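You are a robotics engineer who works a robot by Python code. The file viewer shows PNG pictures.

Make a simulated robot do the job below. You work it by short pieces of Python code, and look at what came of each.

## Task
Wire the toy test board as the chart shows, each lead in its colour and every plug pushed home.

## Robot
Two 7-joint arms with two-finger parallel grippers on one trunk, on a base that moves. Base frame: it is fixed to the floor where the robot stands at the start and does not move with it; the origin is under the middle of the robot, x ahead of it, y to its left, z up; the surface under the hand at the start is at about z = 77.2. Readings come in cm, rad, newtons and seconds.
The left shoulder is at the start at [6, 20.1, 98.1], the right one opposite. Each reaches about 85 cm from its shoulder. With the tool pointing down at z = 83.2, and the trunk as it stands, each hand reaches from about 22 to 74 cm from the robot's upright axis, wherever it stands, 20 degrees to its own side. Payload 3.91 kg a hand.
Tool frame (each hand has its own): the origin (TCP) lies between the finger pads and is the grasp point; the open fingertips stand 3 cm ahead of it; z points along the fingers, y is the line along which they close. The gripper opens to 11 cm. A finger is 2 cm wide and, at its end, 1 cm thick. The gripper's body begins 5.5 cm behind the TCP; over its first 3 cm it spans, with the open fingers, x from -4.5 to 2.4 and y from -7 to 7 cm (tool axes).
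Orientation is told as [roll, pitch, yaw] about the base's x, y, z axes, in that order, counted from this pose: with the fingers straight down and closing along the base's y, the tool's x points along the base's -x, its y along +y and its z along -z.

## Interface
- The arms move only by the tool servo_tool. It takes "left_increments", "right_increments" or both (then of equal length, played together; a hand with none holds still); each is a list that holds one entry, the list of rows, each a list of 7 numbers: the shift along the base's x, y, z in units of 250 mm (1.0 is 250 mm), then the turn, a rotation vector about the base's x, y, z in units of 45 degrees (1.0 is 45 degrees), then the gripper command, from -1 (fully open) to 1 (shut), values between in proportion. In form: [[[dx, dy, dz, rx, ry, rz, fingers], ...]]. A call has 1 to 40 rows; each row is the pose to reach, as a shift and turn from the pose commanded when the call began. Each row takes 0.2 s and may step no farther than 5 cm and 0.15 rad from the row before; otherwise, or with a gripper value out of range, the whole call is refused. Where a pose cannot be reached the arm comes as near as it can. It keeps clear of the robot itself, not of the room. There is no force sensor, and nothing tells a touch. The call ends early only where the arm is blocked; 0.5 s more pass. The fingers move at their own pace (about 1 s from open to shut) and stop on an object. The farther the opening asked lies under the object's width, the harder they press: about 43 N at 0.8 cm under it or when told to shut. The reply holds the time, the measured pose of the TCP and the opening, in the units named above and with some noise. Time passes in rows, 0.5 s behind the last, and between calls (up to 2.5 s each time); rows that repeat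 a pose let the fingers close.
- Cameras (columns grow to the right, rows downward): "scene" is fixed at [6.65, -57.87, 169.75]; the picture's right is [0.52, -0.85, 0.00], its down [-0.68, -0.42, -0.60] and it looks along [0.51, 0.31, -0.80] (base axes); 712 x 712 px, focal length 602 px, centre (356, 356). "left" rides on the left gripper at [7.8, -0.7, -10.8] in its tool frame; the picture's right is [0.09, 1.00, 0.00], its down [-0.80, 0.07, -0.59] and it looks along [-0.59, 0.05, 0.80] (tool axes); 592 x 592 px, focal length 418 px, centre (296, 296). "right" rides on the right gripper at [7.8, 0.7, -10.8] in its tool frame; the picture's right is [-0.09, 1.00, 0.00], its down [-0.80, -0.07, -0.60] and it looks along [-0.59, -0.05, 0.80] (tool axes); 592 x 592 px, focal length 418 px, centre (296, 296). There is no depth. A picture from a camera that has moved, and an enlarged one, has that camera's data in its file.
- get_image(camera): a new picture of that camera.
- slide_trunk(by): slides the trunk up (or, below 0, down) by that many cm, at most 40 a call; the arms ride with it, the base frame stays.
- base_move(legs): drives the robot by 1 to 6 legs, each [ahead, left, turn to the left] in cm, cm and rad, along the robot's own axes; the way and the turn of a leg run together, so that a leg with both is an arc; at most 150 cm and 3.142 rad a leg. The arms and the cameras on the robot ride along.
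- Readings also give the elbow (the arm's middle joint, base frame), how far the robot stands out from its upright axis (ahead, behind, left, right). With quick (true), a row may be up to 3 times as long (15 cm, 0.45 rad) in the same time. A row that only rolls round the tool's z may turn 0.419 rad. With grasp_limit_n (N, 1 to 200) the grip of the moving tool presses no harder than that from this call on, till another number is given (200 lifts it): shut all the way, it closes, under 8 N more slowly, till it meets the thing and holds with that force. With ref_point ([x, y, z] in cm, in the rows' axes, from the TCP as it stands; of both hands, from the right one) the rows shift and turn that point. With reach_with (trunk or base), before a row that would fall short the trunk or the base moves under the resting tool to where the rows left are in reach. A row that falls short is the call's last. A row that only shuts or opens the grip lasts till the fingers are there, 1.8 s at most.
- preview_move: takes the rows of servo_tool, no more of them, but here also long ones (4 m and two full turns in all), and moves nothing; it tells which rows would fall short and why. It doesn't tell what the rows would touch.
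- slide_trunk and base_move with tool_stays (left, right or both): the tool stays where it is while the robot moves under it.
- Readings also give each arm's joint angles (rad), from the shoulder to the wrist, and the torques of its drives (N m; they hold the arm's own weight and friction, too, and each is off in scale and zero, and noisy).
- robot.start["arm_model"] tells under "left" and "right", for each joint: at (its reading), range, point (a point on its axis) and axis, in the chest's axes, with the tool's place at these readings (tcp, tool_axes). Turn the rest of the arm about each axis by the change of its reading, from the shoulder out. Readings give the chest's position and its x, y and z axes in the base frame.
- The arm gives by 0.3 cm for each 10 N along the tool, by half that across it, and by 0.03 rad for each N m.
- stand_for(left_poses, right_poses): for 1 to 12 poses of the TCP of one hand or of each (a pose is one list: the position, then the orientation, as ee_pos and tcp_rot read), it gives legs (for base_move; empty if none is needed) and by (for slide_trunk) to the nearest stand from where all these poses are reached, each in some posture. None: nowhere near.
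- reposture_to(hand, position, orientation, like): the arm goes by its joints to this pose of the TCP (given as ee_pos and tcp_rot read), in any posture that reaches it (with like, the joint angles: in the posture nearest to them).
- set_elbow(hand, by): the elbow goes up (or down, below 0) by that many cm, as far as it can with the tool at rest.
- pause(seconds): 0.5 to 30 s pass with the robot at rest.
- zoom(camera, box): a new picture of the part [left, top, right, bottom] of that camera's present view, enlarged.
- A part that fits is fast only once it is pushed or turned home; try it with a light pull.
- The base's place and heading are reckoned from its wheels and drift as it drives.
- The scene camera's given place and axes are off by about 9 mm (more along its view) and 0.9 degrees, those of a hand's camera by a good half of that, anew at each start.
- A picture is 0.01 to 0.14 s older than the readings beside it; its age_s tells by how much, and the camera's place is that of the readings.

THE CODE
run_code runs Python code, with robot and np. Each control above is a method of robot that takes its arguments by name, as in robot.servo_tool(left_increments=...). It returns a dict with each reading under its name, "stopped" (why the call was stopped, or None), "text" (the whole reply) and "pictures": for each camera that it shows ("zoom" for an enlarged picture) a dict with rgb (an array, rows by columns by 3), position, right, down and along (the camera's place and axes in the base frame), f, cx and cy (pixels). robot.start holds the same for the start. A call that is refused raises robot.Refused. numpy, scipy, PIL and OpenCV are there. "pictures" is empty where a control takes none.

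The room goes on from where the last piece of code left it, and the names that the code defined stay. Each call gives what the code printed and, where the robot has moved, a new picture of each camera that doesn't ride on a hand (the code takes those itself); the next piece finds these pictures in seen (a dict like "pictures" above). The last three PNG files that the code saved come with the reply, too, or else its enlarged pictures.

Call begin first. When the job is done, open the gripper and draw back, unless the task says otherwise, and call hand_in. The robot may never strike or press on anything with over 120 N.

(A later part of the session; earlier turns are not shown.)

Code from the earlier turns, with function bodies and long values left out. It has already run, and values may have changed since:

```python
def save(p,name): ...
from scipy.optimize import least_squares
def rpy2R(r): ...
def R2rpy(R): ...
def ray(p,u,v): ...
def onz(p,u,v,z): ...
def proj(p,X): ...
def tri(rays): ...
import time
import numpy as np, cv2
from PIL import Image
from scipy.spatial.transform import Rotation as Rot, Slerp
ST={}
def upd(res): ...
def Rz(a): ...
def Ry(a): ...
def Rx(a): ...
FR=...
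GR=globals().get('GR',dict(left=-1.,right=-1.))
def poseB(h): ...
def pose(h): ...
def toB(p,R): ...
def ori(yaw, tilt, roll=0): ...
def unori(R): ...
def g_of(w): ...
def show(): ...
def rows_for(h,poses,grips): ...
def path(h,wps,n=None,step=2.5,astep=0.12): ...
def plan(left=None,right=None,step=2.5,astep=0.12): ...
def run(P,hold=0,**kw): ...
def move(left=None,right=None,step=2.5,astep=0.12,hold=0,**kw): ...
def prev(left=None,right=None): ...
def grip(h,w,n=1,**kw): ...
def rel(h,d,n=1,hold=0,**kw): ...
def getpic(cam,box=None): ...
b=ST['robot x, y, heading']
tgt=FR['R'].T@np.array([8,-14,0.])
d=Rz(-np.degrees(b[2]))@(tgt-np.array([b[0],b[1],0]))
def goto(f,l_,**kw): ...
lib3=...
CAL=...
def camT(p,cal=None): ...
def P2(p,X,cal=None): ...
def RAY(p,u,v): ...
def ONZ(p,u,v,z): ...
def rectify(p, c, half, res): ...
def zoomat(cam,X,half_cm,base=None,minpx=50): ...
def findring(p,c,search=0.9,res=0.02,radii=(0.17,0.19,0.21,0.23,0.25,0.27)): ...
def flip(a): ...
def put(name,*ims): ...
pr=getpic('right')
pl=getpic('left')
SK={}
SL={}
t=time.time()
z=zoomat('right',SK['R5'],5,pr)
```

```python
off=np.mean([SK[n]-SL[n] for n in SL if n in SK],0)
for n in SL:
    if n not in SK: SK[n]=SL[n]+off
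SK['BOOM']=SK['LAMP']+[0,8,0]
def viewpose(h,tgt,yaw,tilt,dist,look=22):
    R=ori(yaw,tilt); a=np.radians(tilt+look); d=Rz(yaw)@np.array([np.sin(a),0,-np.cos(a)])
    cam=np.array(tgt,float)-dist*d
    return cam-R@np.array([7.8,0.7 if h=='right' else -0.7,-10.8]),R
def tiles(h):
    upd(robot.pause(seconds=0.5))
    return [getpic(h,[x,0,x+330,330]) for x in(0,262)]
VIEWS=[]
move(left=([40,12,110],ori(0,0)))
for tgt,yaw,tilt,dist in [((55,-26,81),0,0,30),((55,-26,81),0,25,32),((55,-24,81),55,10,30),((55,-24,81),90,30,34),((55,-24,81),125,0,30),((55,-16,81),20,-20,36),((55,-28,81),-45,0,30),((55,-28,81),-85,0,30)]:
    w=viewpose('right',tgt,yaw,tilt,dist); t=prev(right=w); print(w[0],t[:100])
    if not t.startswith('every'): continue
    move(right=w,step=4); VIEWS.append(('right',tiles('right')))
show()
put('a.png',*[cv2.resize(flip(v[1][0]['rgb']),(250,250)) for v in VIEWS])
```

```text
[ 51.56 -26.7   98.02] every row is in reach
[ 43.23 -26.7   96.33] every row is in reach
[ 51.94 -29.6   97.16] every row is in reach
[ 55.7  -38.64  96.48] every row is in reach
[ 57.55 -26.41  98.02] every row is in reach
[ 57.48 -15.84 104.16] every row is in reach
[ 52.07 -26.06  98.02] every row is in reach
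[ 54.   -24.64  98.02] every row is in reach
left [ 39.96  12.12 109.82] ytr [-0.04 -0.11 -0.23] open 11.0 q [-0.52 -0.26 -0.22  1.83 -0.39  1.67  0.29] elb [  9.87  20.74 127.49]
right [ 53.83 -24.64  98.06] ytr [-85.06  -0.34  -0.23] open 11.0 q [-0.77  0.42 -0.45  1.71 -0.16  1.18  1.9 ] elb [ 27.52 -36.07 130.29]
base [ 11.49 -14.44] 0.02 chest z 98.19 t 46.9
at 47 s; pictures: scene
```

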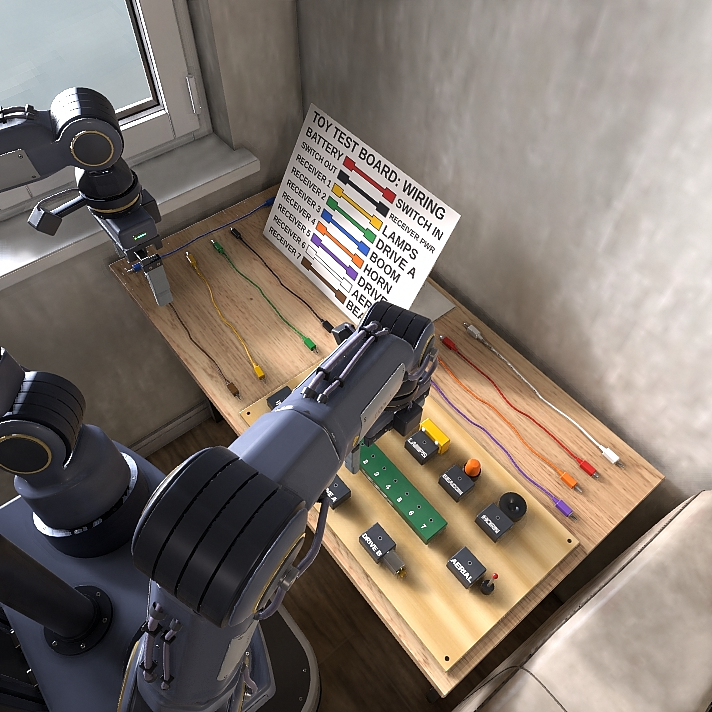

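```python
PARK=dict(left=([40,12,108],ori(-20,0)),right=([38,-44,106],ori(20,0)))
move(right=PARK['right'],step=4)
for tgt,yaw,tilt,dist in [((55,-12,81),0,0,30),((55,-16,81),-10,25,32),((55,-20,81),-55,10,30),((55,-20,81),-90,30,34),((55,-18,81),-125,0,30),((55,-18,81),-20,-20,36),((55,-10,81),45,0,30),((55,-10,81),80,0,30)]:
    w=viewpose('left',tgt,yaw,tilt,dist); t=prev(left=w); print(w[0],t[:100])
    if not t.startswith('every'): continue
    move(left=w,step=4); VIEWS.append(('left',tiles('left')))
move(left=PARK['left'],step=4)
show()
OBS=[]
for vi,(h,ts) in enumerate(VIEWS):
    k=0
    for n in SK:
        best=None
        for p in ts:
            uv=P2(p,SK[n])
            if 20<uv[0]<572 and 20<uv[1]<572:
                f=findring(p,SK[n],search=1.25)
                if f and f[0]>0.8 and (best is None or f[0]>best[0][0]): best=(f,p)
        if best: OBS.append((vi,n,best[1],P2(best[1],best[0][1]),best[0][2])); k+=1
    print(vi,h,k)
```

```text
[ 51.56 -11.3   98.02] every row is in reach
[ 43.53 -13.27  96.33] every row is in reach
[ 51.94 -14.4   97.16] every row is in reach
[55.7  -5.36 96.48] every row is in reach
[ 57.55 -15.59  98.02] every row is in reach
[ 57.48 -18.16 104.16] every row is in reach
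[ 52.07 -11.94  98.02] every row is in reach
[ 53.71 -13.26  98.02] every row is in reach
left [ 40.13  11.77 108.17] ytr [-19.8   -0.11  -0.17] open 11.0 q [-0.89 -0.29 -0.52  1.88 -0.46  1.66  0.05] elb [ 11.19  24.06 126.06]
right [ 38.08 -44.05 106.04] ytr [20.07  0.29 -0.06] open 11.0 q [-0.74 -0.39 -0.47  1.96 -0.5   1.62 -0.04] elb [  8.02 -53.28 124.57]
base [ 11.49 -14.44] 0.02 chest z 98.06 t 76.2
0 right 15
1 right 14
2 right 14
3 right 2
4 right 0
5 right 16
6 right 10
7 right 3
8 left 13
9 left 15
10 left 12
11 left 7
12 left 6
13 left 14
14 left 5
15 left 0
at 76 s; pictures: scene, 124_zoom.png, 128_zoom.png, 129_zoom.png
```

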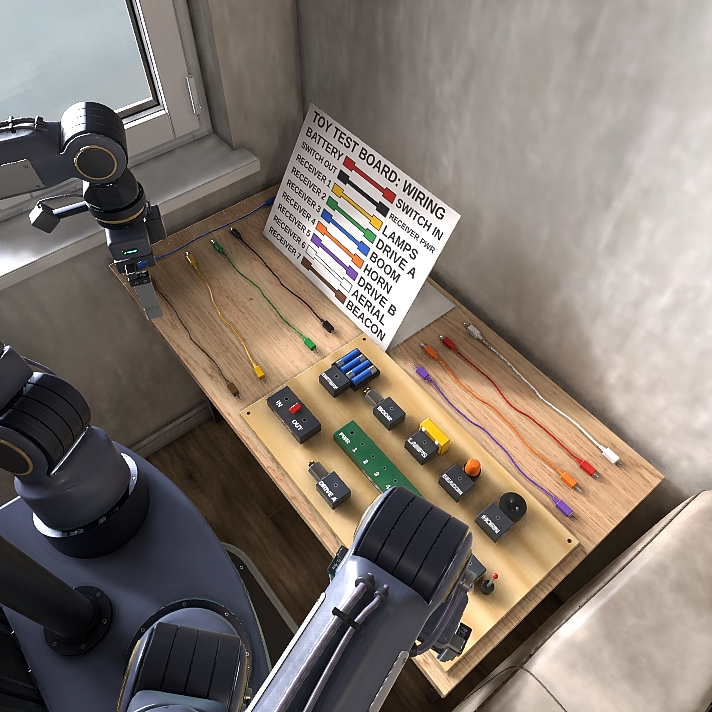

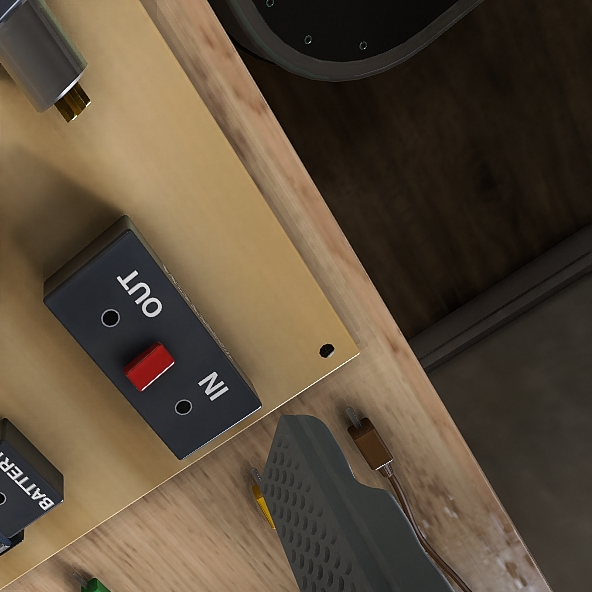

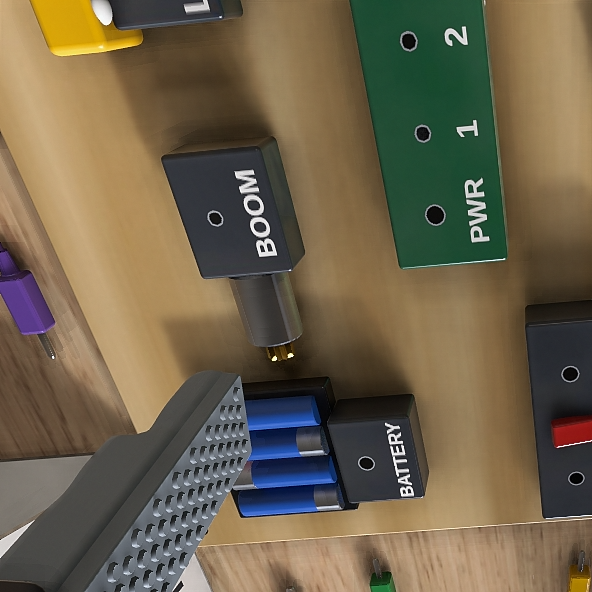

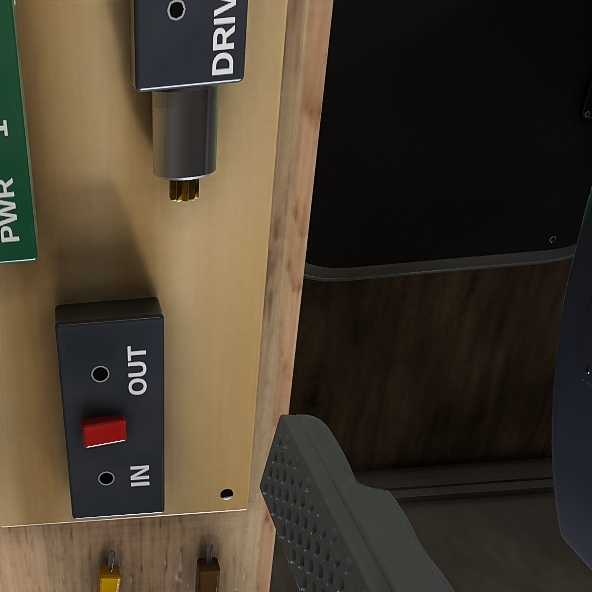

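```python
names=list(SK)
def BA(OBS,pervw=False):
    nv=len(VIEWS)
    def res(x):
        cal={'left':x[:6],'right':x[6:12]}; X=x[12:12+3*len(names)].reshape(-1,3); r=[]
        for vi,n,p,uv,_ in OBS:
            r.append((P2(p,X[names.index(n)],cal[p['cam']])-uv)/p['f']*30)
        return np.r_[np.ravel(r),x[:3]*0.01,x[6:9]*0.01,x[3:6]*0.5,x[9:12]*0.5]
    x0=np.r_[CAL['left'],CAL['right'],np.ravel([SK[n] for n in names])]
    s=least_squares(res,x0,loss='soft_l1',f_scale=0.05)
    CAL['left']=s.x[:6].copy();CAL['right']=s.x[6:12].copy()
    for i,n in enumerate(names): SK[n]=s.x[12+3*i:15+3*i].copy()
    return s.fun[:2*len(OBS)].reshape(-1,2)
def detect(search):
    OBS=[]
    for vi,(h,ts) in enumerate(VIEWS):
        for n in SK:
            best=None
            for p in ts:
                uv=P2(p,SK[n])
                if 20<uv[0]<572 and 20<uv[1]<572:
                    f=findring(p,SK[n],search=search)
                    if f and f[0]>0.8 and (best is None or f[0]>best[0][0]): best=(f,p)
            if best: OBS.append((vi,n,best[1],P2(best[1],best[0][1]),best[0][2]))
    return OBS
e=BA(OBS); print(len(OBS),np.median(np.abs(e)))
OBS=detect(0.7); e=BA(OBS); print(len(OBS),np.median(np.abs(e)))
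with np.printoptions(precision=4): print(CAL)
for n in names: print(n,SK[n],np.median([o[4] for o in OBS if o[1]==n]))
with np.printoptions(precision=3):
  for vi in range(len(VIEWS)):
    m=[i for i,o in enumerate(OBS) if o[0]==vi]; print(vi,len(m),e[m].mean(0),e[m].std(0))
```

```text
146 0.03594179722621242
165 0.01990959246380643
{'left': array([ 0.8098,  0.2817, -1.1263,  0.0003,  0.0028, -0.0007]), 'right': array([-0.1921,  0.3374,  0.0424, -0.0084,  0.0021, -0.0028]), 'scene': array([0., 0., 0., 0., 0., 0.])}
PWR [ 56.62 -14.48  79.64] 0.27
R1 [ 56.61 -17.23  79.63] 0.21
R3 [ 56.63 -22.81  79.62] 0.21
R4 [ 56.63 -25.58  79.6 ] 0.21
R5 [ 56.63 -28.37  79.59] 0.21
R6 [ 56.64 -31.16  79.58] 0.21
R7 [ 56.64 -33.94  79.57] 0.21
DA [ 48.67 -20.23  79.59] 0.21
DB [ 48.67 -31.18  79.57] 0.21
AER [ 56.62 -42.31  79.56] 0.21
HORN [ 64.99 -40.08  79.6 ] 0.21
BEA [ 65.   -31.74  79.57] 0.21
LAMP [ 64.97 -23.39  79.63] 0.21
R2 [ 56.63 -20.02  79.62] 0.21
numpy/_core/fromnumeric.py:3860: RuntimeWarning: Mean of empty slice.
  return _methods._mean(a, axis=axis, dtype=dtype,
numpy/_core/_methods.py:144: RuntimeWarning: invalid value encountered in scalar divide
  ret = ret.dtype.type(ret / rcount)
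IN [52.05 -2.43 79.92] nan
OUT [51.74 -7.93 80.05] 0.27
BAT [61.56 -4.   79.99] 0.27
BOOM [ 64.95 -15.03  79.65] 0.21
0 14 [0.013 0.008] [0.008 0.01 ]
1 15 [0.044 0.023] [0.018 0.009]
2 14 [ 0.001 -0.009] [0.011 0.009]
3 7 [-0.026  0.027] [0.018 0.01 ]
4 12 [ 0.015 -0.043] [0.009 0.015]
5 14 [ 0.018 -0.014] [0.023 0.017]
6 11 [-0.032  0.07 ] [0.017 0.023]
7 11 [-0.141 -0.046] [0.017 0.025]
8 9 [-0.084 -0.006] [0.017 0.007]
9 11 [-0.046 -0.003] [0.028 0.011]
10 11 [0.028 0.001] [0.017 0.012]
11 11 [-0.009 -0.032] [0.013 0.017]
12 8 [ 0.014 -0.013] [0.005 0.013]
13 10 [0.025 0.04 ] [0.019 0.018]
14 4 [0.097 0.024] [0.041 0.022]
15 3 [0.028 0.019] [0.025 0.005]
at 76 s; pictures: none, as the robot has not moved
```

```python
for n,uv in dict(IN=(327,471),OUT=(384,477),BAT=(347,378)).items(): SK[n]=ONZ(pl,592-uv[0],592-uv[1],79.65); print(n,SK[n])
OBS=detect(0.7); e=BA(OBS); print(len(OBS),np.median(np.abs(e)))
OBS=detect(0.7); e=BA(OBS); print(len(OBS),np.median(np.abs(e)))
with np.printoptions(precision=4): print(CAL)
for n in names: print(n,SK[n],[o[4] for o in OBS if o[1]==n][:4],len([o[4] for o in OBS if o[1]==n]))
with np.printoptions(precision=3):
  for vi in range(len(VIEWS)):
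    m=[i for i,o in enumerate(OBS) if o[0]==vi]; print(vi,len(m),e[m].mean(0),e[m].std(0))
```

```text
IN [51.73 -2.1  79.65]
OUT [51.73 -7.51 79.65]
BAT [61.6  -3.73 79.65]
165 0.019519833624367267
163 0.01992238828230706
{'left': array([ 0.811 ,  0.2981, -1.1392,  0.0006,  0.0028, -0.0006]), 'right': array([-0.1846,  0.3324,  0.0376, -0.0086,  0.0019, -0.0029]), 'scene': array([0., 0., 0., 0., 0., 0.])}
PWR [ 56.63 -14.5   79.68] [0.27, 0.27] 2
R1 [ 56.62 -17.23  79.64] [0.21, 0.21, 0.21, 0.21] 14
R3 [ 56.63 -22.81  79.62] [0.21, 0.21, 0.21, 0.21] 14
R4 [ 56.63 -25.58  79.6 ] [0.21, 0.21, 0.21, 0.21] 13
R5 [ 56.63 -28.37  79.59] [0.21, 0.21, 0.21, 0.21] 14
R6 [ 56.64 -31.16  79.58] [0.21, 0.21, 0.21, 0.21] 12
R7 [ 56.64 -33.95  79.58] [0.21, 0.21, 0.21, 0.21] 11
DA [ 48.66 -20.23  79.59] [0.21, 0.21, 0.21, 0.21] 12
DB [ 48.67 -31.18  79.57] [0.21, 0.21, 0.21, 0.21] 10
AER [ 56.62 -42.32  79.56] [0.21, 0.21, 0.21, 0.21] 5
HORN [ 64.99 -40.08  79.6 ] [0.21, 0.19, 0.21, 0.21] 5
BEA [ 65.   -31.74  79.57] [0.21, 0.19, 0.21, 0.21] 8
LAMP [ 64.98 -23.4   79.63] [0.21, 0.21, 0.21, 0.21] 14
R2 [ 56.63 -20.02  79.62] [0.21, 0.21, 0.21, 0.21] 15
IN [-536.68  833.26   82.32] [] 0
OUT [   8.77  832.41 -500.15] [] 0
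BAT [ 316.92 -508.14 -248.84] [] 0
BOOM [ 64.96 -15.03  79.65] [0.21, 0.19, 0.19, 0.21] 14
0 14 [0.013 0.009] [0.008 0.01 ]
1 14 [0.046 0.022] [0.018 0.009]
2 13 [ 0.001 -0.009] [0.013 0.009]
3 7 [-0.026  0.027] [0.019 0.009]
4 11 [ 0.016 -0.046] [0.009 0.015]
5 13 [ 0.02  -0.016] [0.023 0.018]
6 11 [-0.03   0.071] [0.016 0.023]
7 11 [-0.139 -0.045] [0.017 0.024]
8 10 [-0.077 -0.007] [0.02  0.007]
9 11 [-0.044 -0.002] [0.03 0.01]
10 11 [0.028 0.001] [0.019 0.012]
11 12 [-0.007 -0.03 ] [0.013 0.017]
12 8 [ 0.014 -0.014] [0.005 0.013]
13 10 [0.026 0.041] [0.02  0.019]
14 4 [0.1   0.026] [0.043 0.022]
15 3 [0.029 0.021] [0.027 0.005]
at 76 s; pictures: none, as the robot has not moved
```

```python
findring.__defaults__=(0.9,0.02,(0.19,0.21,0.23,0.27,0.29,0.31,0.33))
for n,uv in dict(IN=(327,471),OUT=(384,477),BAT=(347,378)).items(): SK[n]=ONZ(pl,592-uv[0],592-uv[1],79.65)
OBS=detect(0.7); e=BA(OBS); print(len(OBS),np.median(np.abs(e)))
with np.printoptions(precision=4): print(CAL)
for n in names: print(n,SK[n],[o[4] for o in OBS if o[1]==n][:4],len([o[4] for o in OBS if o[1]==n]))
with np.printoptions(precision=3):
  for vi in range(len(VIEWS)):
    m=[i for i,o in enumerate(OBS) if o[0]==vi]; print(vi,len(m),e[m].mean(0),e[m].std(0))
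```

```text
198 0.02198240400061035
{'left': array([ 0.7492,  0.2595, -1.1444, -0.0008,  0.004 ,  0.0005]), 'right': array([-0.2285,  0.3607,  0.025 , -0.0081,  0.0033, -0.0025]), 'scene': array([0., 0., 0., 0., 0., 0.])}
PWR [ 56.61 -14.44  79.66] [0.31, 0.31, 0.31, 0.31] 14
R1 [ 56.61 -17.23  79.65] [0.21, 0.21, 0.21, 0.21] 14
R3 [ 56.62 -22.81  79.64] [0.21, 0.21, 0.21, 0.21] 14
R4 [ 56.63 -25.58  79.62] [0.21, 0.21, 0.21, 0.21] 13
R5 [ 56.63 -28.37  79.6 ] [0.21, 0.21, 0.21, 0.21] 14
R6 [ 56.64 -31.15  79.59] [0.21, 0.21, 0.21, 0.21] 12
R7 [ 56.65 -33.95  79.58] [0.21, 0.21, 0.21, 0.21] 11
DA [ 48.66 -20.23  79.6 ] [0.21, 0.21, 0.21, 0.21] 12
DB [ 48.67 -31.18  79.57] [0.21, 0.21, 0.21, 0.21] 10
AER [ 56.61 -42.3   79.59] [0.21, 0.21, 0.21, 0.21] 5
HORN [ 65.   -40.08  79.59] [0.21, 0.19, 0.21, 0.21] 5
BEA [ 65.   -31.74  79.58] [0.21, 0.19, 0.21, 0.21] 8
LAMP [ 64.97 -23.4   79.65] [0.21, 0.21, 0.21, 0.21] 14
R2 [ 56.62 -20.02  79.63] [0.21, 0.21, 0.21, 0.21] 15
IN [51.85 -2.03 79.57] [0.31, 0.31, 0.31, 0.31] 6
OUT [51.83 -7.5  79.7 ] [0.29, 0.31, 0.31, 0.31] 9
BAT [61.62 -3.76 79.6 ] [0.31, 0.31, 0.31, 0.31] 8
BOOM [ 64.95 -15.03  79.67] [0.21, 0.19, 0.19, 0.21] 14
0 15 [0.011 0.005] [0.009 0.01 ]
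1 16 [0.04  0.023] [0.021 0.012]
2 14 [ 0.003 -0.006] [0.011 0.012]
3 7 [-0.026  0.032] [0.018 0.013]
4 12 [ 0.014 -0.041] [0.01  0.018]
5 16 [ 0.028 -0.019] [0.037 0.019]
6 12 [-0.038  0.07 ] [0.022 0.024]
7 11 [-0.144 -0.05 ] [0.02  0.028]
8 14 [-0.074  0.   ] [0.02  0.007]
9 15 [-0.055  0.002] [0.031 0.018]
10 13 [0.034 0.   ] [0.019 0.013]
11 14 [-0.015 -0.038] [0.023 0.015]
12 10 [ 0.022 -0.019] [0.005 0.012]
13 14 [0.027 0.033] [0.016 0.014]
14 8 [0.055 0.007] [0.052 0.025]
15 7 [0.033 0.019] [0.016 0.007]
at 76 s; pictures: none, as the robot has not moved
```

```python
import pickle
pickle.dump((CAL,SK),open('cal.pkl','wb'))
def grid(im,X,step=1.0):
    im=im.copy(); f=X[:,0,0]; l_=X[0,:,1]
    for v in np.arange(np.ceil(f.min()/step)*step,f.max(),step):
        i=int(round(np.interp(-v,-f,np.arange(len(f))))); cv2.line(im,(0,i),(12,i),(0,255,255),1); cv2.putText(im,'%g'%v,(13,i+4),0,0.4,(0,255,255),1)
        for w in np.arange(np.ceil(l_.min()/step)*step,l_.max(),step):
            j=int(round(np.interp(-w,-l_,np.arange(len(l_))))); cv2.circle(im,(j,i),1,(0,255,255),-1)
    for w in np.arange(np.ceil(l_.min()/step)*step,l_.max(),step):
        j=int(round(np.interp(-w,-l_,np.arange(len(l_))))); cv2.line(im,(j,0),(j,12),(0,255,255),1); cv2.putText(im,'%g'%w,(j-8,24),0,0.4,(0,255,255),1)
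    return im
w=viewpose('left',(52.5,7.5,78),0,-20,24,look=20); print(w[0],prev(left=w))
move(left=w,step=4); upd(robot.pause(seconds=0.5))
b=getpic('left'); zA=zoomat('left',(52.5,7,78),3,b)
print(camT(b)[0])
put('a.png',flip(b['rgb']),grid(*rectify(zA,(52.5,7,77.8),2.9,0.01)))
w=viewpose('left',(52.5,7.5,78),0,25,22,look=25); print(w[0],prev(left=w))
move(left=w,step=4); upd(robot.pause(seconds=0.5))
b=getpic('left'); zB=zoomat('left',(52.5,7,78),3,b); print(camT(b)[0])
put('b.png',flip(zB['rgb']),grid(*rectify(zB,(52.5,7,77.8),2.9,0.01)))
```

```text
[56.14  8.2  89.18] every row is in reach
[ 52.33   8.16 102.74]
[47.28  8.2  85.65] every row is in reach
[34.88  8.66 93.34]
at 82 s; pictures: scene, a.png, b.png
```

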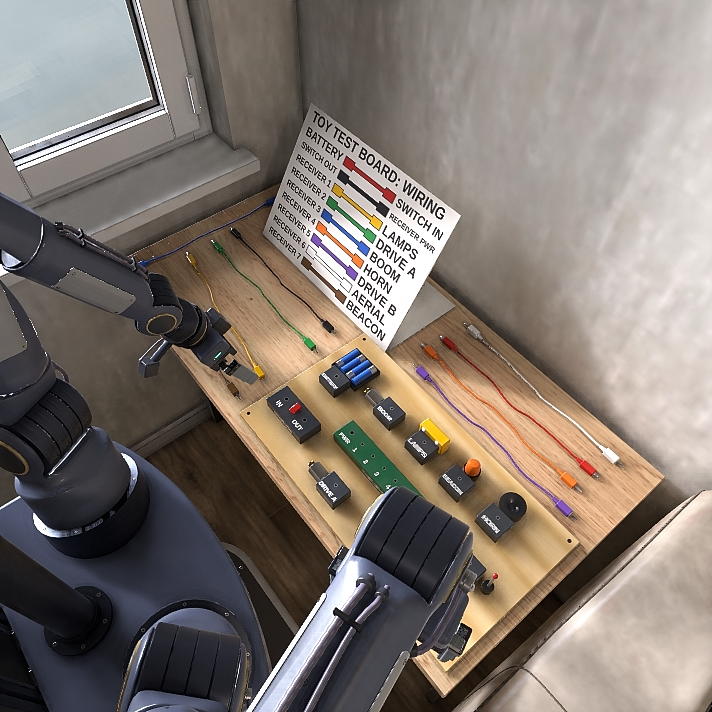

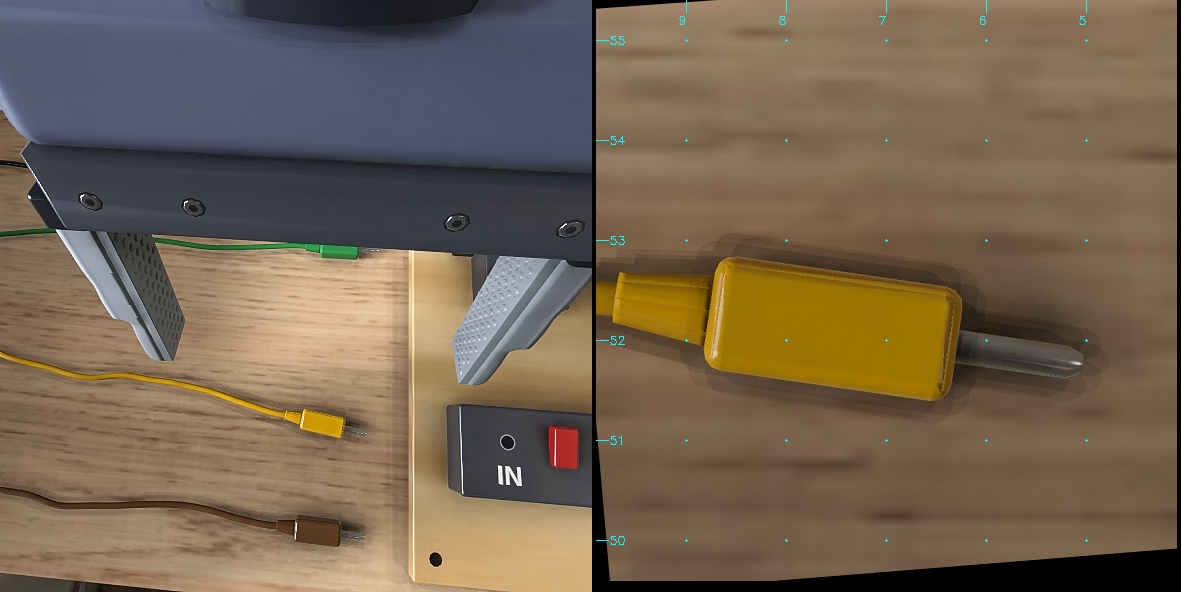

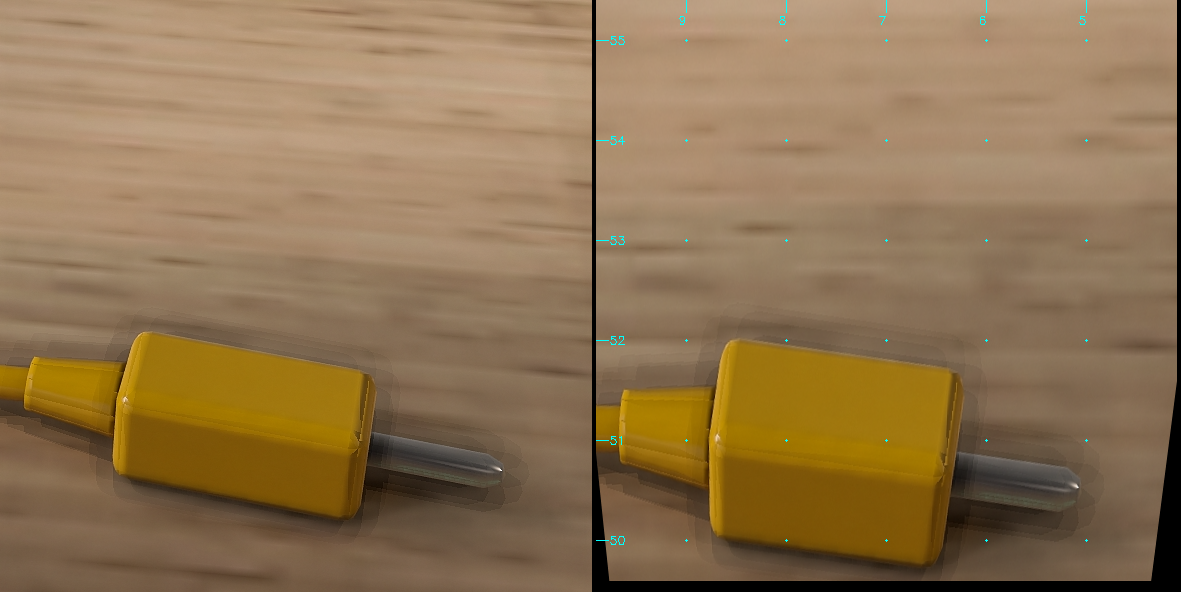

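```python
tipA=np.array([51.78,5.02,77.8]); tipB=np.array([50.5,5.05,77.8])
print(tri([RAY(zA,*P2(zA,tipA)),RAY(zB,*P2(zB,tipB))]))
for zz in np.arange(75.6,77.4,0.1):
    a=rectify(zA,(54.3,7,zz),(0.6,2.2),0.02)[0].astype(np.float32).mean(2); b_=rectify(zB,(54.3,7,zz),(0.6,2.2),0.02)[0].astype(np.float32).mean(2)
    a-=cv2.GaussianBlur(a,(0,0),8); b_-=cv2.GaussianBlur(b_,(0,0),8)
    print(round(zz,1),round(np.corrcoef(a.ravel(),b_.ravel())[0,1],2),end='; ')
```

```text
(array([51.75,  4.81, 76.56]), [0.0506136193249997, 0.050613619325003516])
75.6 0.01; 75.7 -0.27; 75.8 -0.2; 75.9 0.4; 76.0 0.63; 76.1 -0.16; 76.2 -0.39; 76.3 -0.1; 76.4 0.22; 76.5 0.14; 76.6 -0.11; 76.7 -0.08; 76.8 -0.07; 76.9 0.13; 77.0 0.22; 77.1 -0.01; 77.2 -0.16; 77.3 -0.13; 77.4 0.01;
at 82 s; pictures: none, as the robot has not moved
```

```python
ZT=75.96; ZA=76.56
put('a.png',grid(*rectify(zA,(52.1,7,ZA),(1.5,2.9),0.005)))
w=viewpose('left',(60,24,76),0,-10,48,look=20); print(w[0],prev(left=w))
move(left=[([46,10,100],None),w],step=4); upd(robot.pause(seconds=0.5))
b1=getpic('left')
put('b.png',grid(*rectify(b1,(62,26,ZT+0.3),(21,29),0.06),step=5),)
put('c.png',flip(b1['rgb']))
```

```text
[ 57.47  24.7  111.28] every row is in reach
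at 86 s; pictures: scene, a.png, b.png, c.png
```

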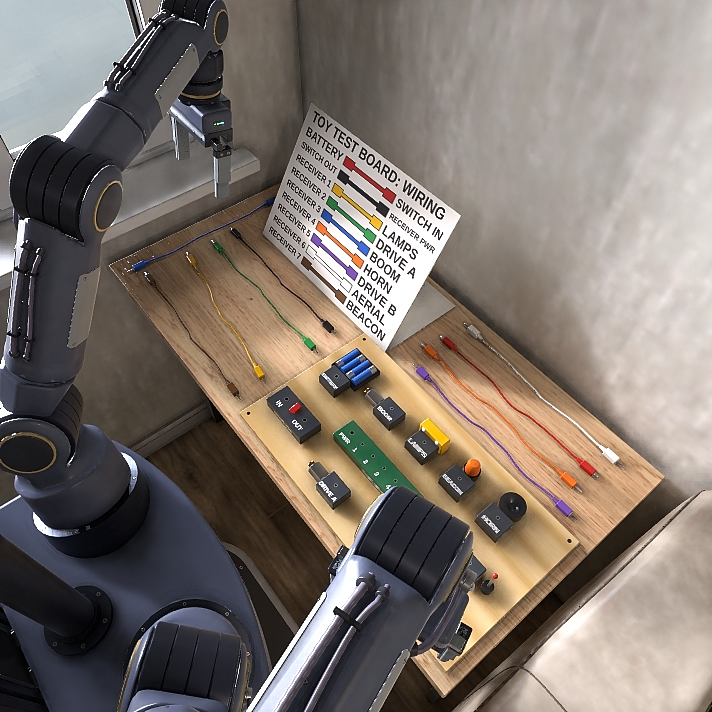

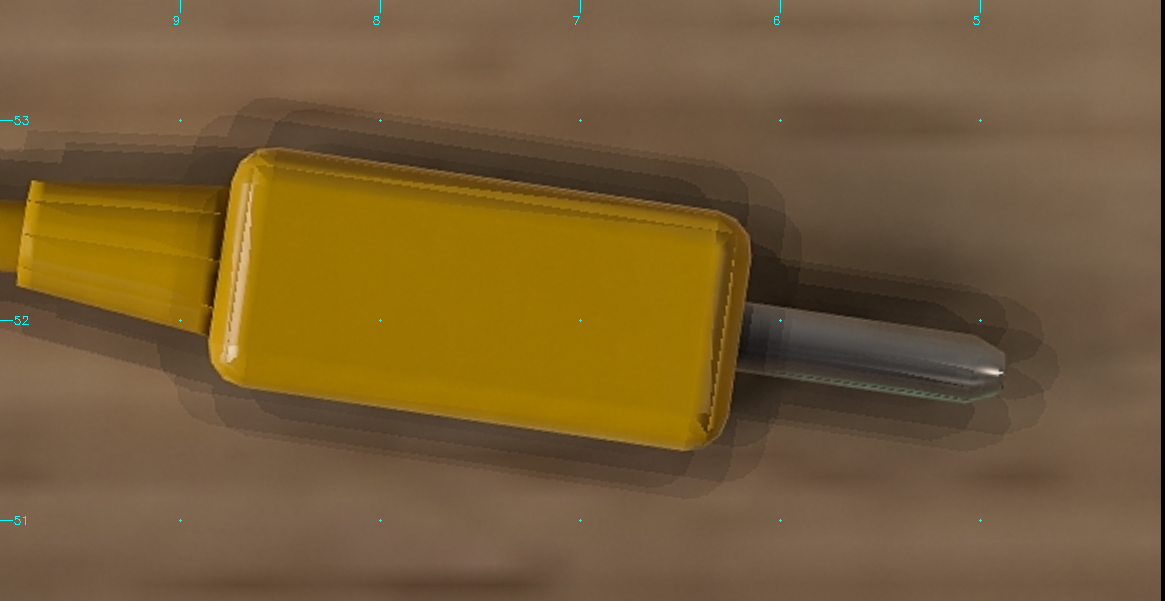

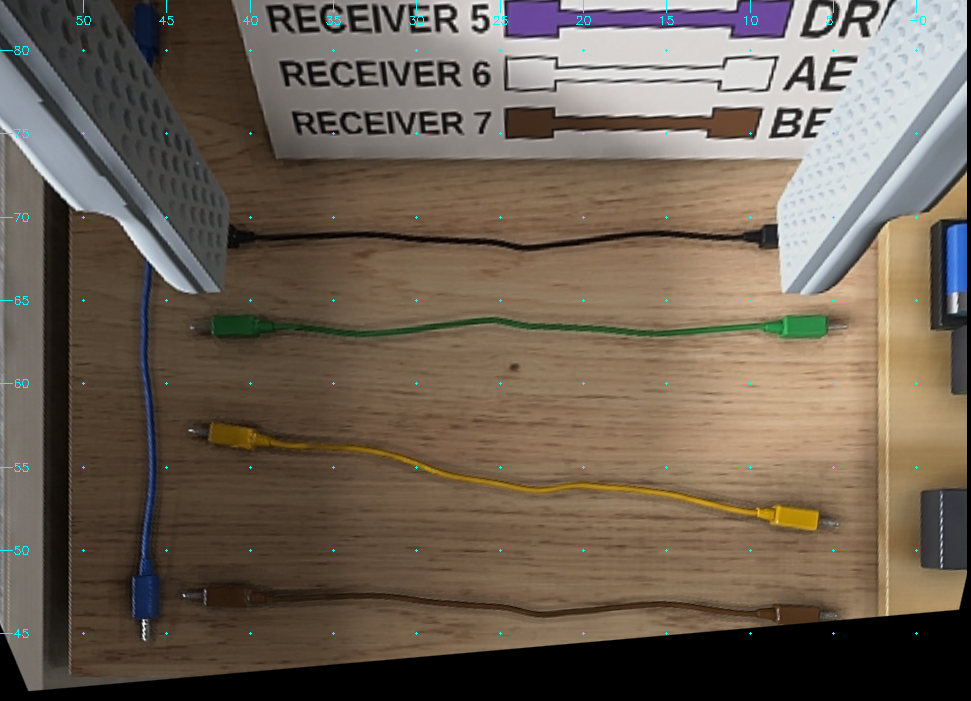

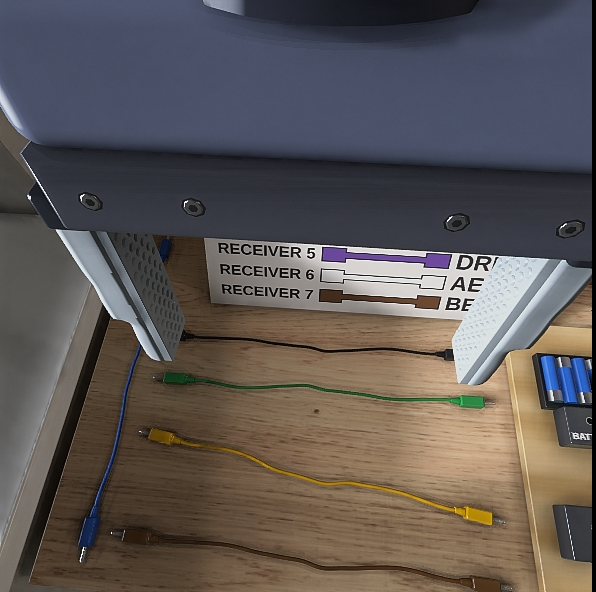

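```python
lib4=r'''
from scipy.spatial import ConvexHull
from scipy.optimize import least_squares
ZT=75.96; ZA=76.56; PL=1.35
# plug frame: origin = centre of the body's front face; axes (a: towards pin, s: side, u)
def mkparts(pr=0.175):
    r=0.16; dirs=np.array([[i,j,k] for i in(0,1) for j in(0,1) for k in(0,1) if i+j+k],float); dirs/=np.linalg.norm(dirs,axis=1)[:,None]
    body=np.array([np.array([-1.3,0,0])+np.array([sx,sy,sz])*(np.array([1.3-r,.6-r,.6-r])+r*d) for sx in(-1,1) for sy in(-1,1) for sz in(-1,1) for d in dirs])
    th=np.linspace(0,2*np.pi,20,endpoint=False); ring=lambda a,q:np.stack([np.full(20,a),q*np.cos(th),q*np.sin(th)],1)
    return [body,np.vstack([ring(0,pr),ring(PL-0.17,pr),ring(PL,pr*0.5)]),np.vstack([ring(-2.6,0.37),ring(-3.6,0.26)])]
PARTS=mkparts()
def plugR(heading): return Rz(heading)
def hitbox(o,X,lo,hi):
    d=X-o; d=np.where(np.abs(d)<1e-9,1e-9,d); t0=(np.array(lo)-o)/d; t1=(np.array(hi)-o)/d
    tn=np.minimum(t0,t1).max(1); tf=np.maximum(t0,t1).min(1)
    return (tn<tf)&(tn<0.999)&(tf>0)
def occl(o,X,hands):
    m=np.zeros(len(X),bool)
    for (p,R,w) in hands:
        ot=(o-p)@R; Xt=(X-p)@R
        for s in(1,-1):
            for z0,z1,th,hw in((0.4,3.05,1.05,1.05),(-5.5,0.4,1.6,1.4)):
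                ys=sorted([s*(w/2+0.1),s*(w/2+th)]); m|=hitbox(ot,Xt,[-hw,ys[0],z0],[hw,ys[1],z1])
    return m
def silh(p,F,Rp,sp=0.08):
    hs=[];out=[]
    for V in PARTS:
        uv=P2(p,F+V@Rp.T); h=ConvexHull(uv).vertices; hs.append((V[h],uv[h]))
    o,_=camT(p); ol=(o-F)@Rp
    for k,(V,uv) in enumerate(hs):
        for i in range(len(V)):
            j=(i+1)%len(V); L_=np.linalg.norm(V[j]-V[i]); t=uv[j]-uv[i]; lp=np.linalg.norm(t)
            if lp<1.5: continue
            nrm=np.array([t[1],-t[0]])/lp; n=max(1,int(L_/sp))
            for s in (np.arange(n)+0.5)/n:
                Xl=V[i]+(V[j]-V[i])*s; q=P2(p,F+Rp@Xl)
                if k==1 and Xl[0]<0.06: continue
                if k==2 and (Xl[0]>-2.7 or Xl[0]<-3.55): continue
                if any(cv2.pointPolygonTest(hs[m][1].astype(np.float32),(float(q[0]),float(q[1])),True)>-2 for m in range(3) if m!=k and not(k==1 and m==0 and ol[0]>0)): continue
                out.append((*Xl,*nrm,k))
    return np.array(out),hs
def overlay(p,F,Rp,pts=None,col=(0,255,255)):
    im=p['rgb'].copy(); s,_=silh(p,F,Rp,0.12)
    for q in P2(p,F+s[:,:3]@Rp.T): cv2.circle(im,(int(q[0]*16-8),int(q[1]*16-8)),16,col,-1,cv2.LINE_AA,4)
    if pts is not None:
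        for q in P2(p,np.array(pts)): cv2.drawMarker(im,(int(q[0]),int(q[1])),(255,0,255),cv2.MARKER_CROSS,9,1)
    return im
def edges(p,F,Rp,rng,hands=(),zmin=None):
    if 'lab' not in p: p['lab']=cv2.GaussianBlur(cv2.cvtColor(p['rgb'].astype(np.float32)/255,cv2.COLOR_RGB2Lab),(0,0),1.0)
    s,_=silh(p,F,Rp); o,Rc=camT(p); X=F+s[:,:3]@Rp.T; uv=P2(p,X); sc=p['f']/((F-o)@Rc[:,2]); H=p['rgb'].shape[0]
    ok=(uv.min(1)>6)&(uv.max(1)<H-6)&~occl(o,X,hands)
    if zmin is not None: ok&=X[:,2]>zmin
    s,uv=s[ok],uv[ok]; K=max(3,int(rng*sc)); ts=np.arange(-K-3,K+4); n=s[:,3:5]; tt=np.stack([-n[:,1],n[:,0]],1); pr=0
    for w in(-2,0,2):
        q=(uv[:,None]+n[:,None]*ts[None,:,None]+tt[:,None]*w-0.5).astype(np.float32)
        pr=pr+cv2.remap(p['lab'],q[...,0],q[...,1],cv2.INTER_LINEAR,borderMode=cv2.BORDER_REPLICATE)/3
    g=np.linalg.norm((pr[:,4:]-pr[:,:-4])*[0.7,1.3,1.3],axis=2); t2=ts[2:-2]
    i=(np.minimum(g,25+0.1*g)*np.exp(-0.5*(t2/(K*0.9))**2))[:,1:-1].argmax(1)+1; ar=np.arange(len(g))
    a,b,c=g[ar,i-1],g[ar,i],g[ar,i+1]; den=a-2*b+c; d=np.clip(np.where(den<-1e-6,0.5*(a-c)/np.minimum(den,-1e-6),0),-1,1)
    return s[:,:3],n,uv+n*(t2[i]+d)[:,None],np.clip(b/10,0,1)*np.where(s[:,5]==1,1.3,1.0),sc
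def fitplug(ps,F,Rp,prior=None,rngs=(0.3,0.2,0.12,0.07,0.05),hands=(),zmin=None,info=True):
    F=np.array(F,float)
    for rng in rngs:
        E=[edges(p,F,Rp,rng,hands,zmin) for p in ps]
        def res(x):
            F1=F+x[:3]; R1=Rot.from_rotvec(x[3:]).as_matrix()@Rp
            r=[((P2(p,F1+Xl@R1.T)-q)*n).sum(1)/sc*w for p,(Xl,n,q,w,sc) in zip(ps,E)]
            r.append(x*0.02)
            if prior: r.append(np.repeat(prior(F1,R1),9)/3)
            return np.concatenate(r)
        s=least_squares(res,np.zeros(6),loss='cauchy',f_scale=max(0.015,rng/5))
        F=F+s.x[:3]; Rp=Rot.from_rotvec(s.x[3:]).as_matrix()@Rp
    N=sum(len(e[0]) for e in E)
    if info: print(' fit n',N,'inl %.2f'%np.mean(np.abs(s.fun[:N])<0.025))
    return F,Rp
def tableprior(F,R): return np.array([(F[2]-ZA)*3,R[2,0]*8,R[2,1]*8])
def heading(Rp): return np.degrees(np.arctan2(Rp[1,0],Rp[0,0]))
def grasp_pose(F,Rp,phi=33,Ea=-0.9,Eu=0.39,back=0):
    a,s,u=Rp.T; c,sn=np.cos(np.radians(phi)),np.sin(np.radians(phi))
    z=c*a-sn*u; x=sn*a+c*u; R=np.stack([x,np.cross(z,x),z],1)
    return F+Ea*a+Eu*u-(3+back)*z,R
def hand(h):
    p,R=pose(h); return (p,R,max(ST[h+'_opening'],1.0))
def settle(t=0.5): return upd(robot.pause(seconds=t))
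def fine(h,p,R,n=2,tol=0.04):
    for i in range(n):
        p1,R1=pose(h)
        if np.linalg.norm(p1-p)<tol and Rot.from_matrix(R@R1.T).magnitude()<0.005: break
        move(**{h:(p,R)},hold=1)
'''
exec(lib4)
F,Rp=fitplug([zA],(51.92,6.2,ZA),plugR(-98),tableprior); print(F,heading(Rp))
put('a.png',flip(overlay(zA,F,Rp)))
Fy,Ry_=F,plugR(heading(Rp))
gp,gR=grasp_pose(Fy,Ry_); print(gp,unori(gR))
GR['left']=g_of(3.5)
wp=[([52,14,100],ori(82,-20)),(gp+[0,1.5,4],gR)]
print(prev(left=wp+[(gp,gR)]))
```

```text
fit n 128 inl 0.99
[51.92  6.24 76.56] -98.21221974987156
[52.41  9.62 78.58] [ 81.79 -57.     0.  ]
every row is in reach
at 86 s; pictures: scene, a.png
```

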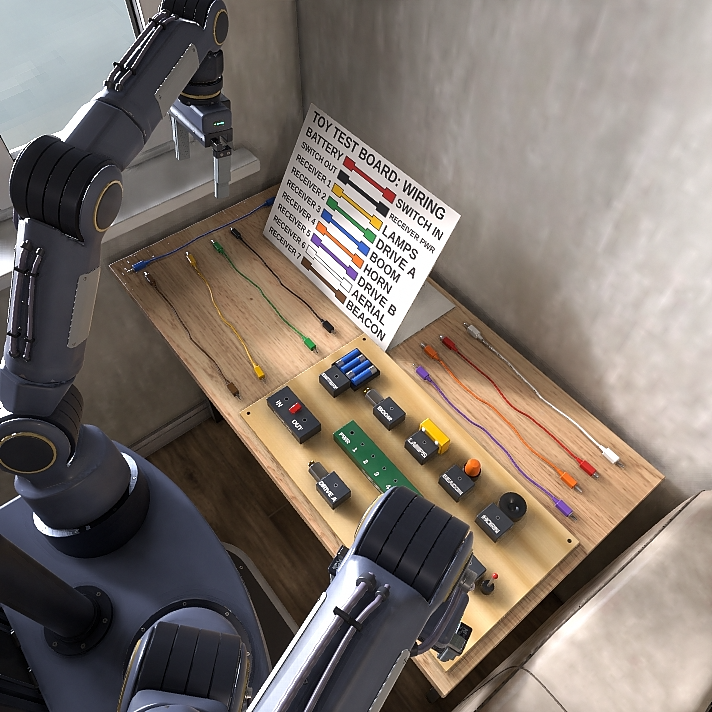

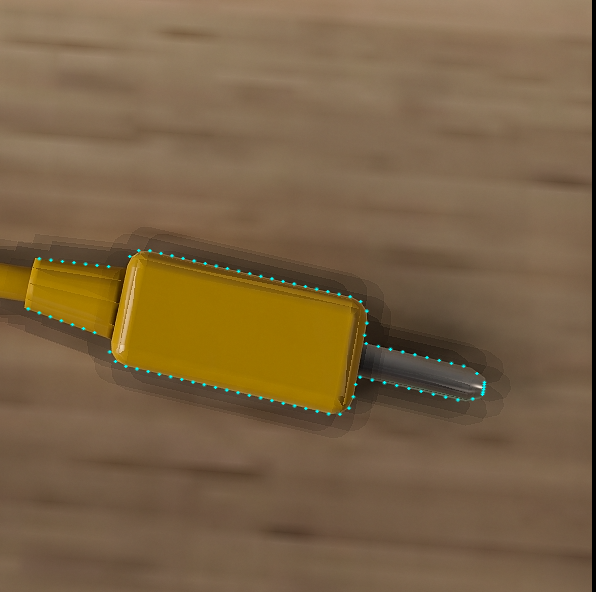

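```python
move(left=[([52,14,100],ori(82,-20)),(gp+[0,1.5,9],gR),(gp+[0,1,5],gR)])
w=viewpose('right',(52,8,79),60,35,27,look=27); print(w[0],prev(right=w))
move(right=[([40,-20,100],ori(50,20)),w]); settle(); show()
put('a.png',flip(getpic('right')['rgb']),getpic('left')['rgb'])
```

```text
[46.98 -2.1  87.3 ] every row is in reach
left [52.22 10.72 83.6 ] ytr [ 82.81 -57.07   0.92] open 3.5 q [-0.11  0.92 -0.98  1.69  0.99  1.67  0.26] elb [ 44.31   9.75 118.49]
right [46.91 -2.1  87.37] ytr [59.78 35.07  0.34] open 11.0 q [-0.86  0.66 -0.1   2.09 -0.12  0.06 -0.2 ] elb [ 31.1  -29.32 128.61]
base [ 11.49 -14.44] 0.02 chest z 98.24 t 95.8
at 96 s; pictures: scene, a.png
```

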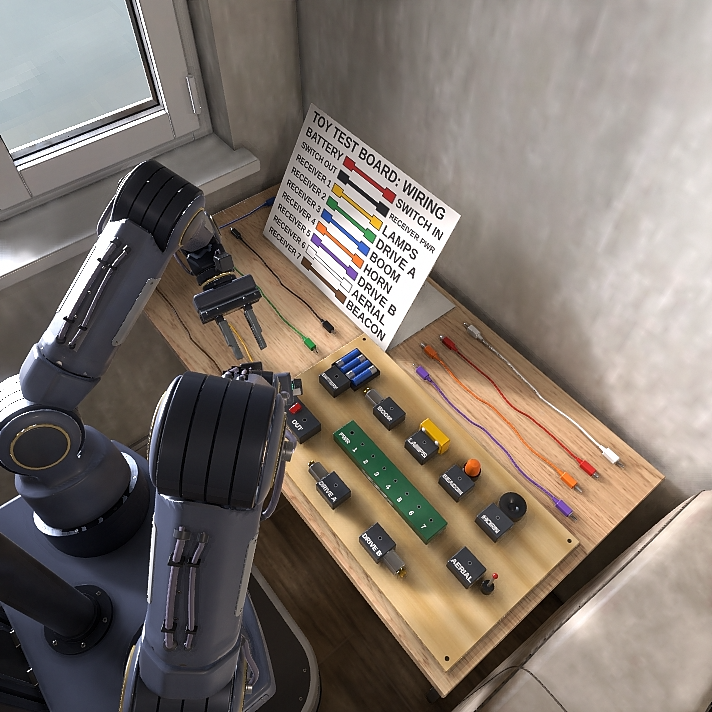

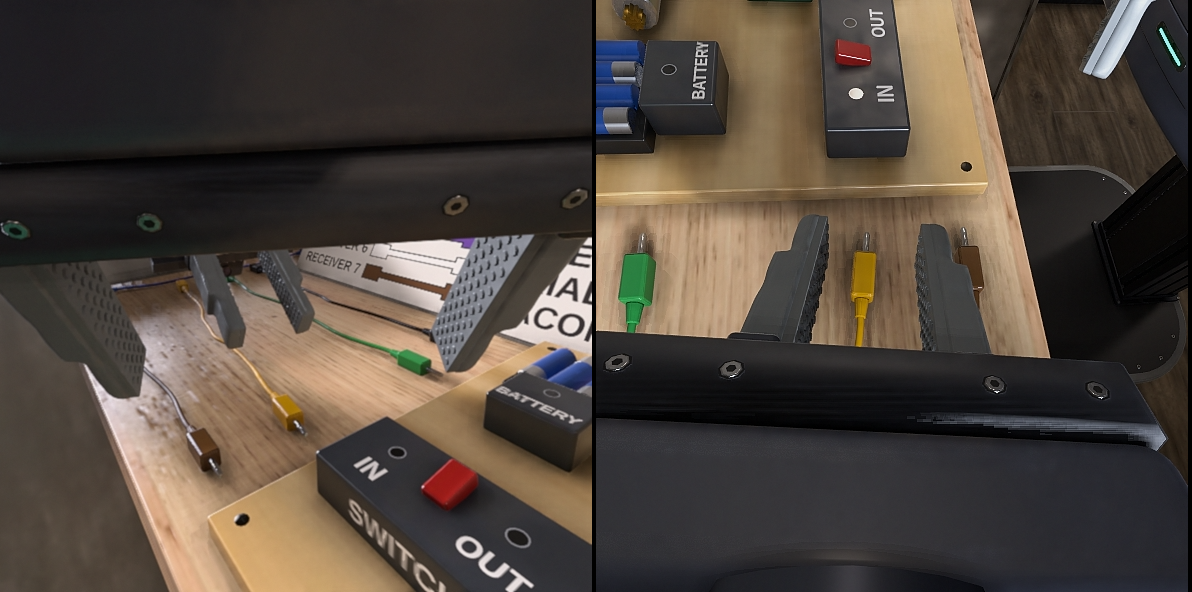

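```python
def fingerpts(h):
    p,R=pose(h); w=ST[h+'_opening']
    return np.array([p+R@np.array([x,s*(w/2+t),3]) for s in(1,-1) for x in(-1,1) for t in(0,1)])
def marks(p,pts,col=(255,0,255)):
    im=p['rgb'].copy()
    for q in P2(p,np.array(pts)): cv2.drawMarker(im,(int(q[0]),int(q[1])),col,cv2.MARKER_CROSS,9,1)
    return im
fp=fingerpts('left')
a=zoomat('left',fp.mean(0),3.2); b=zoomat('right',fp.mean(0),4)
put('a.png',marks(a,fp),flip(marks(b,fp)))
a=zoomat('left',Fy+[0,1,0],3); b=zoomat('right',Fy+[0,1,0],3)
F,Rp=fitplug([a],Fy,Ry_,tableprior); print(F,heading(Rp))
F2,Rp2=fitplug([b],Fy,Ry_,tableprior); print(F2,heading(Rp2))
put('b.png',overlay(a,F,Rp),flip(overlay(b,F2,Rp2)))
```

```text
fit n 150 inl 0.94
[51.84  6.1  76.56] -98.21526696558476
 fit n 139 inl 0.71
[51.81  6.09 76.56] -98.3234111628684
at 96 s; pictures: a.png, b.png
```

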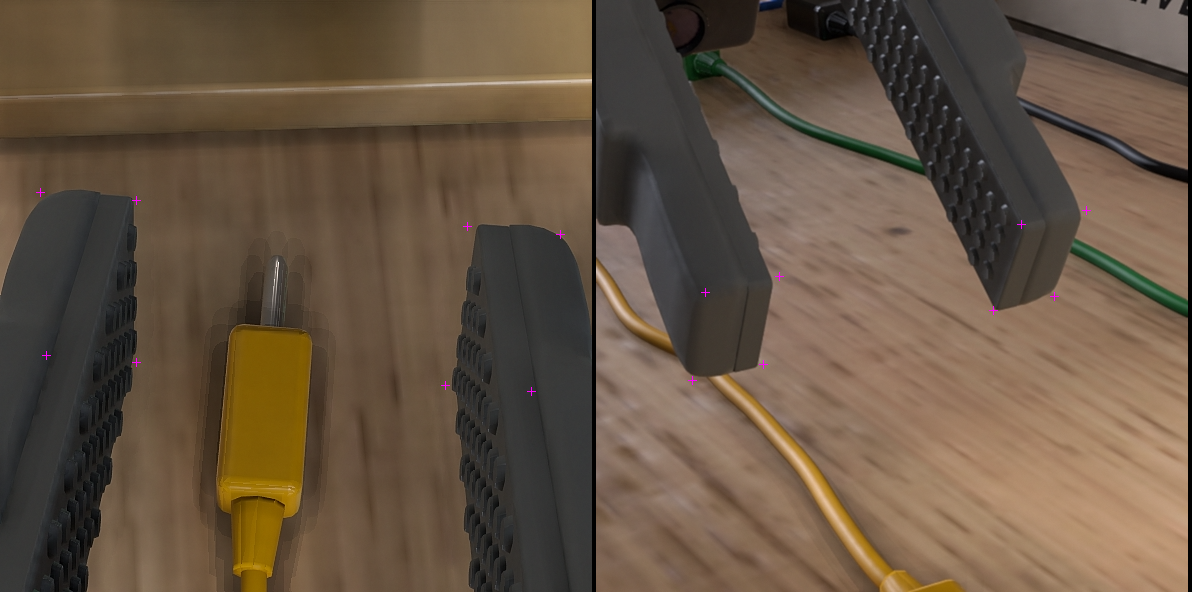

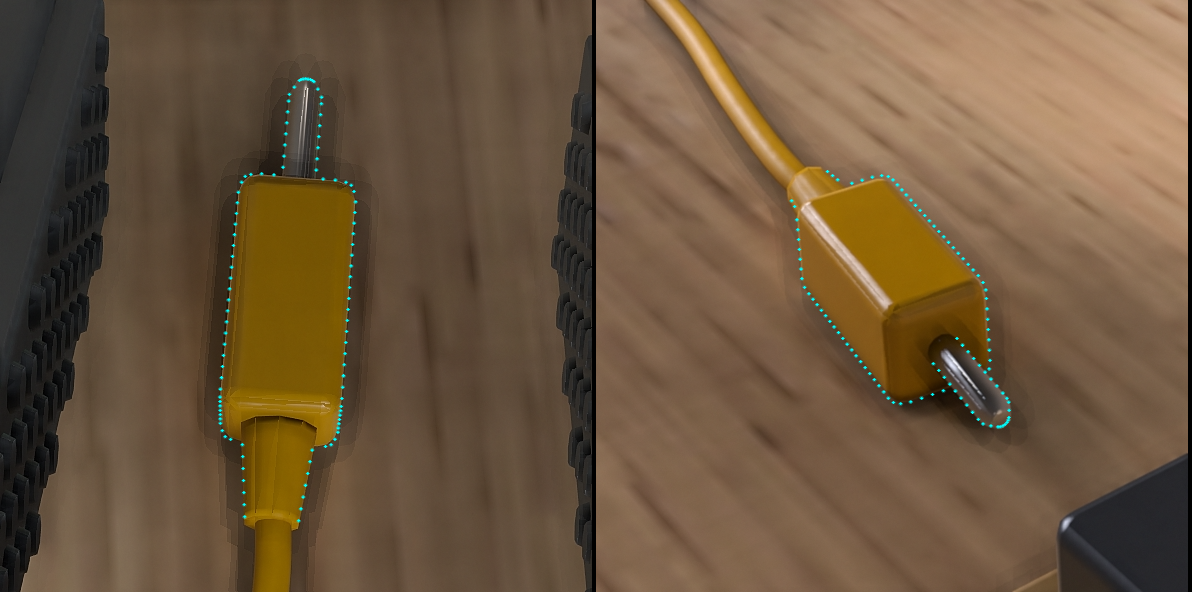

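```python
Fy,Ry_=F,plugR(heading(Rp))
gp,gR=grasp_pose(Fy,Ry_)
GR['left']=g_of(2.8)
move(left=(gp+[0,0,1.2],gR),step=1.5,hold=1); settle()
a=zoomat('left',Fy+[0,1,0],3); F,Rp=fitplug([a],Fy,Ry_,tableprior,hands=[hand('left')]); print(F,heading(Rp))
Fy,Ry_=F,plugR(heading(Rp)); gp,gR=grasp_pose(Fy,Ry_)
move(left=(gp,gR),step=0.6,hold=1); print(pose('left')[0]-gp); fine('left',gp,gR); print(pose('left')[0]-gp)
b0=zoomat('right',Fy+[0,1,0],3.5)
grip('left',0); settle(); show()
a=zoomat('left',Fy+[0,1,0],3); b=zoomat('right',Fy+[0,1,0],3.5)
put('a.png',flip(b0['rgb']),flip(b['rgb']))
put('b.png',overlay(a,Fy,Ry_))
```

```text
fit n 150 inl 0.92
[51.87  6.08 76.56] -98.16846276834852
[0.05 0.1  0.01]
[-0.1   0.19  0.16]
left [52.3   9.63 78.76] ytr [ 81.32 -57.01  -0.17] open 1.08 q [-0.06  1.03 -0.92  1.68  1.06  1.6   0.18] elb [ 46.48   9.94 115.12]
right [46.91 -2.1  87.37] ytr [59.78 35.07  0.34] open 11.0 q [-0.86  0.66 -0.1   2.09 -0.12  0.06 -0.2 ] elb [ 31.1  -29.32 128.61]
base [ 11.49 -14.44] 0.02 chest z 98.25 t 101.2
at 101 s; pictures: scene, a.png, b.png
```

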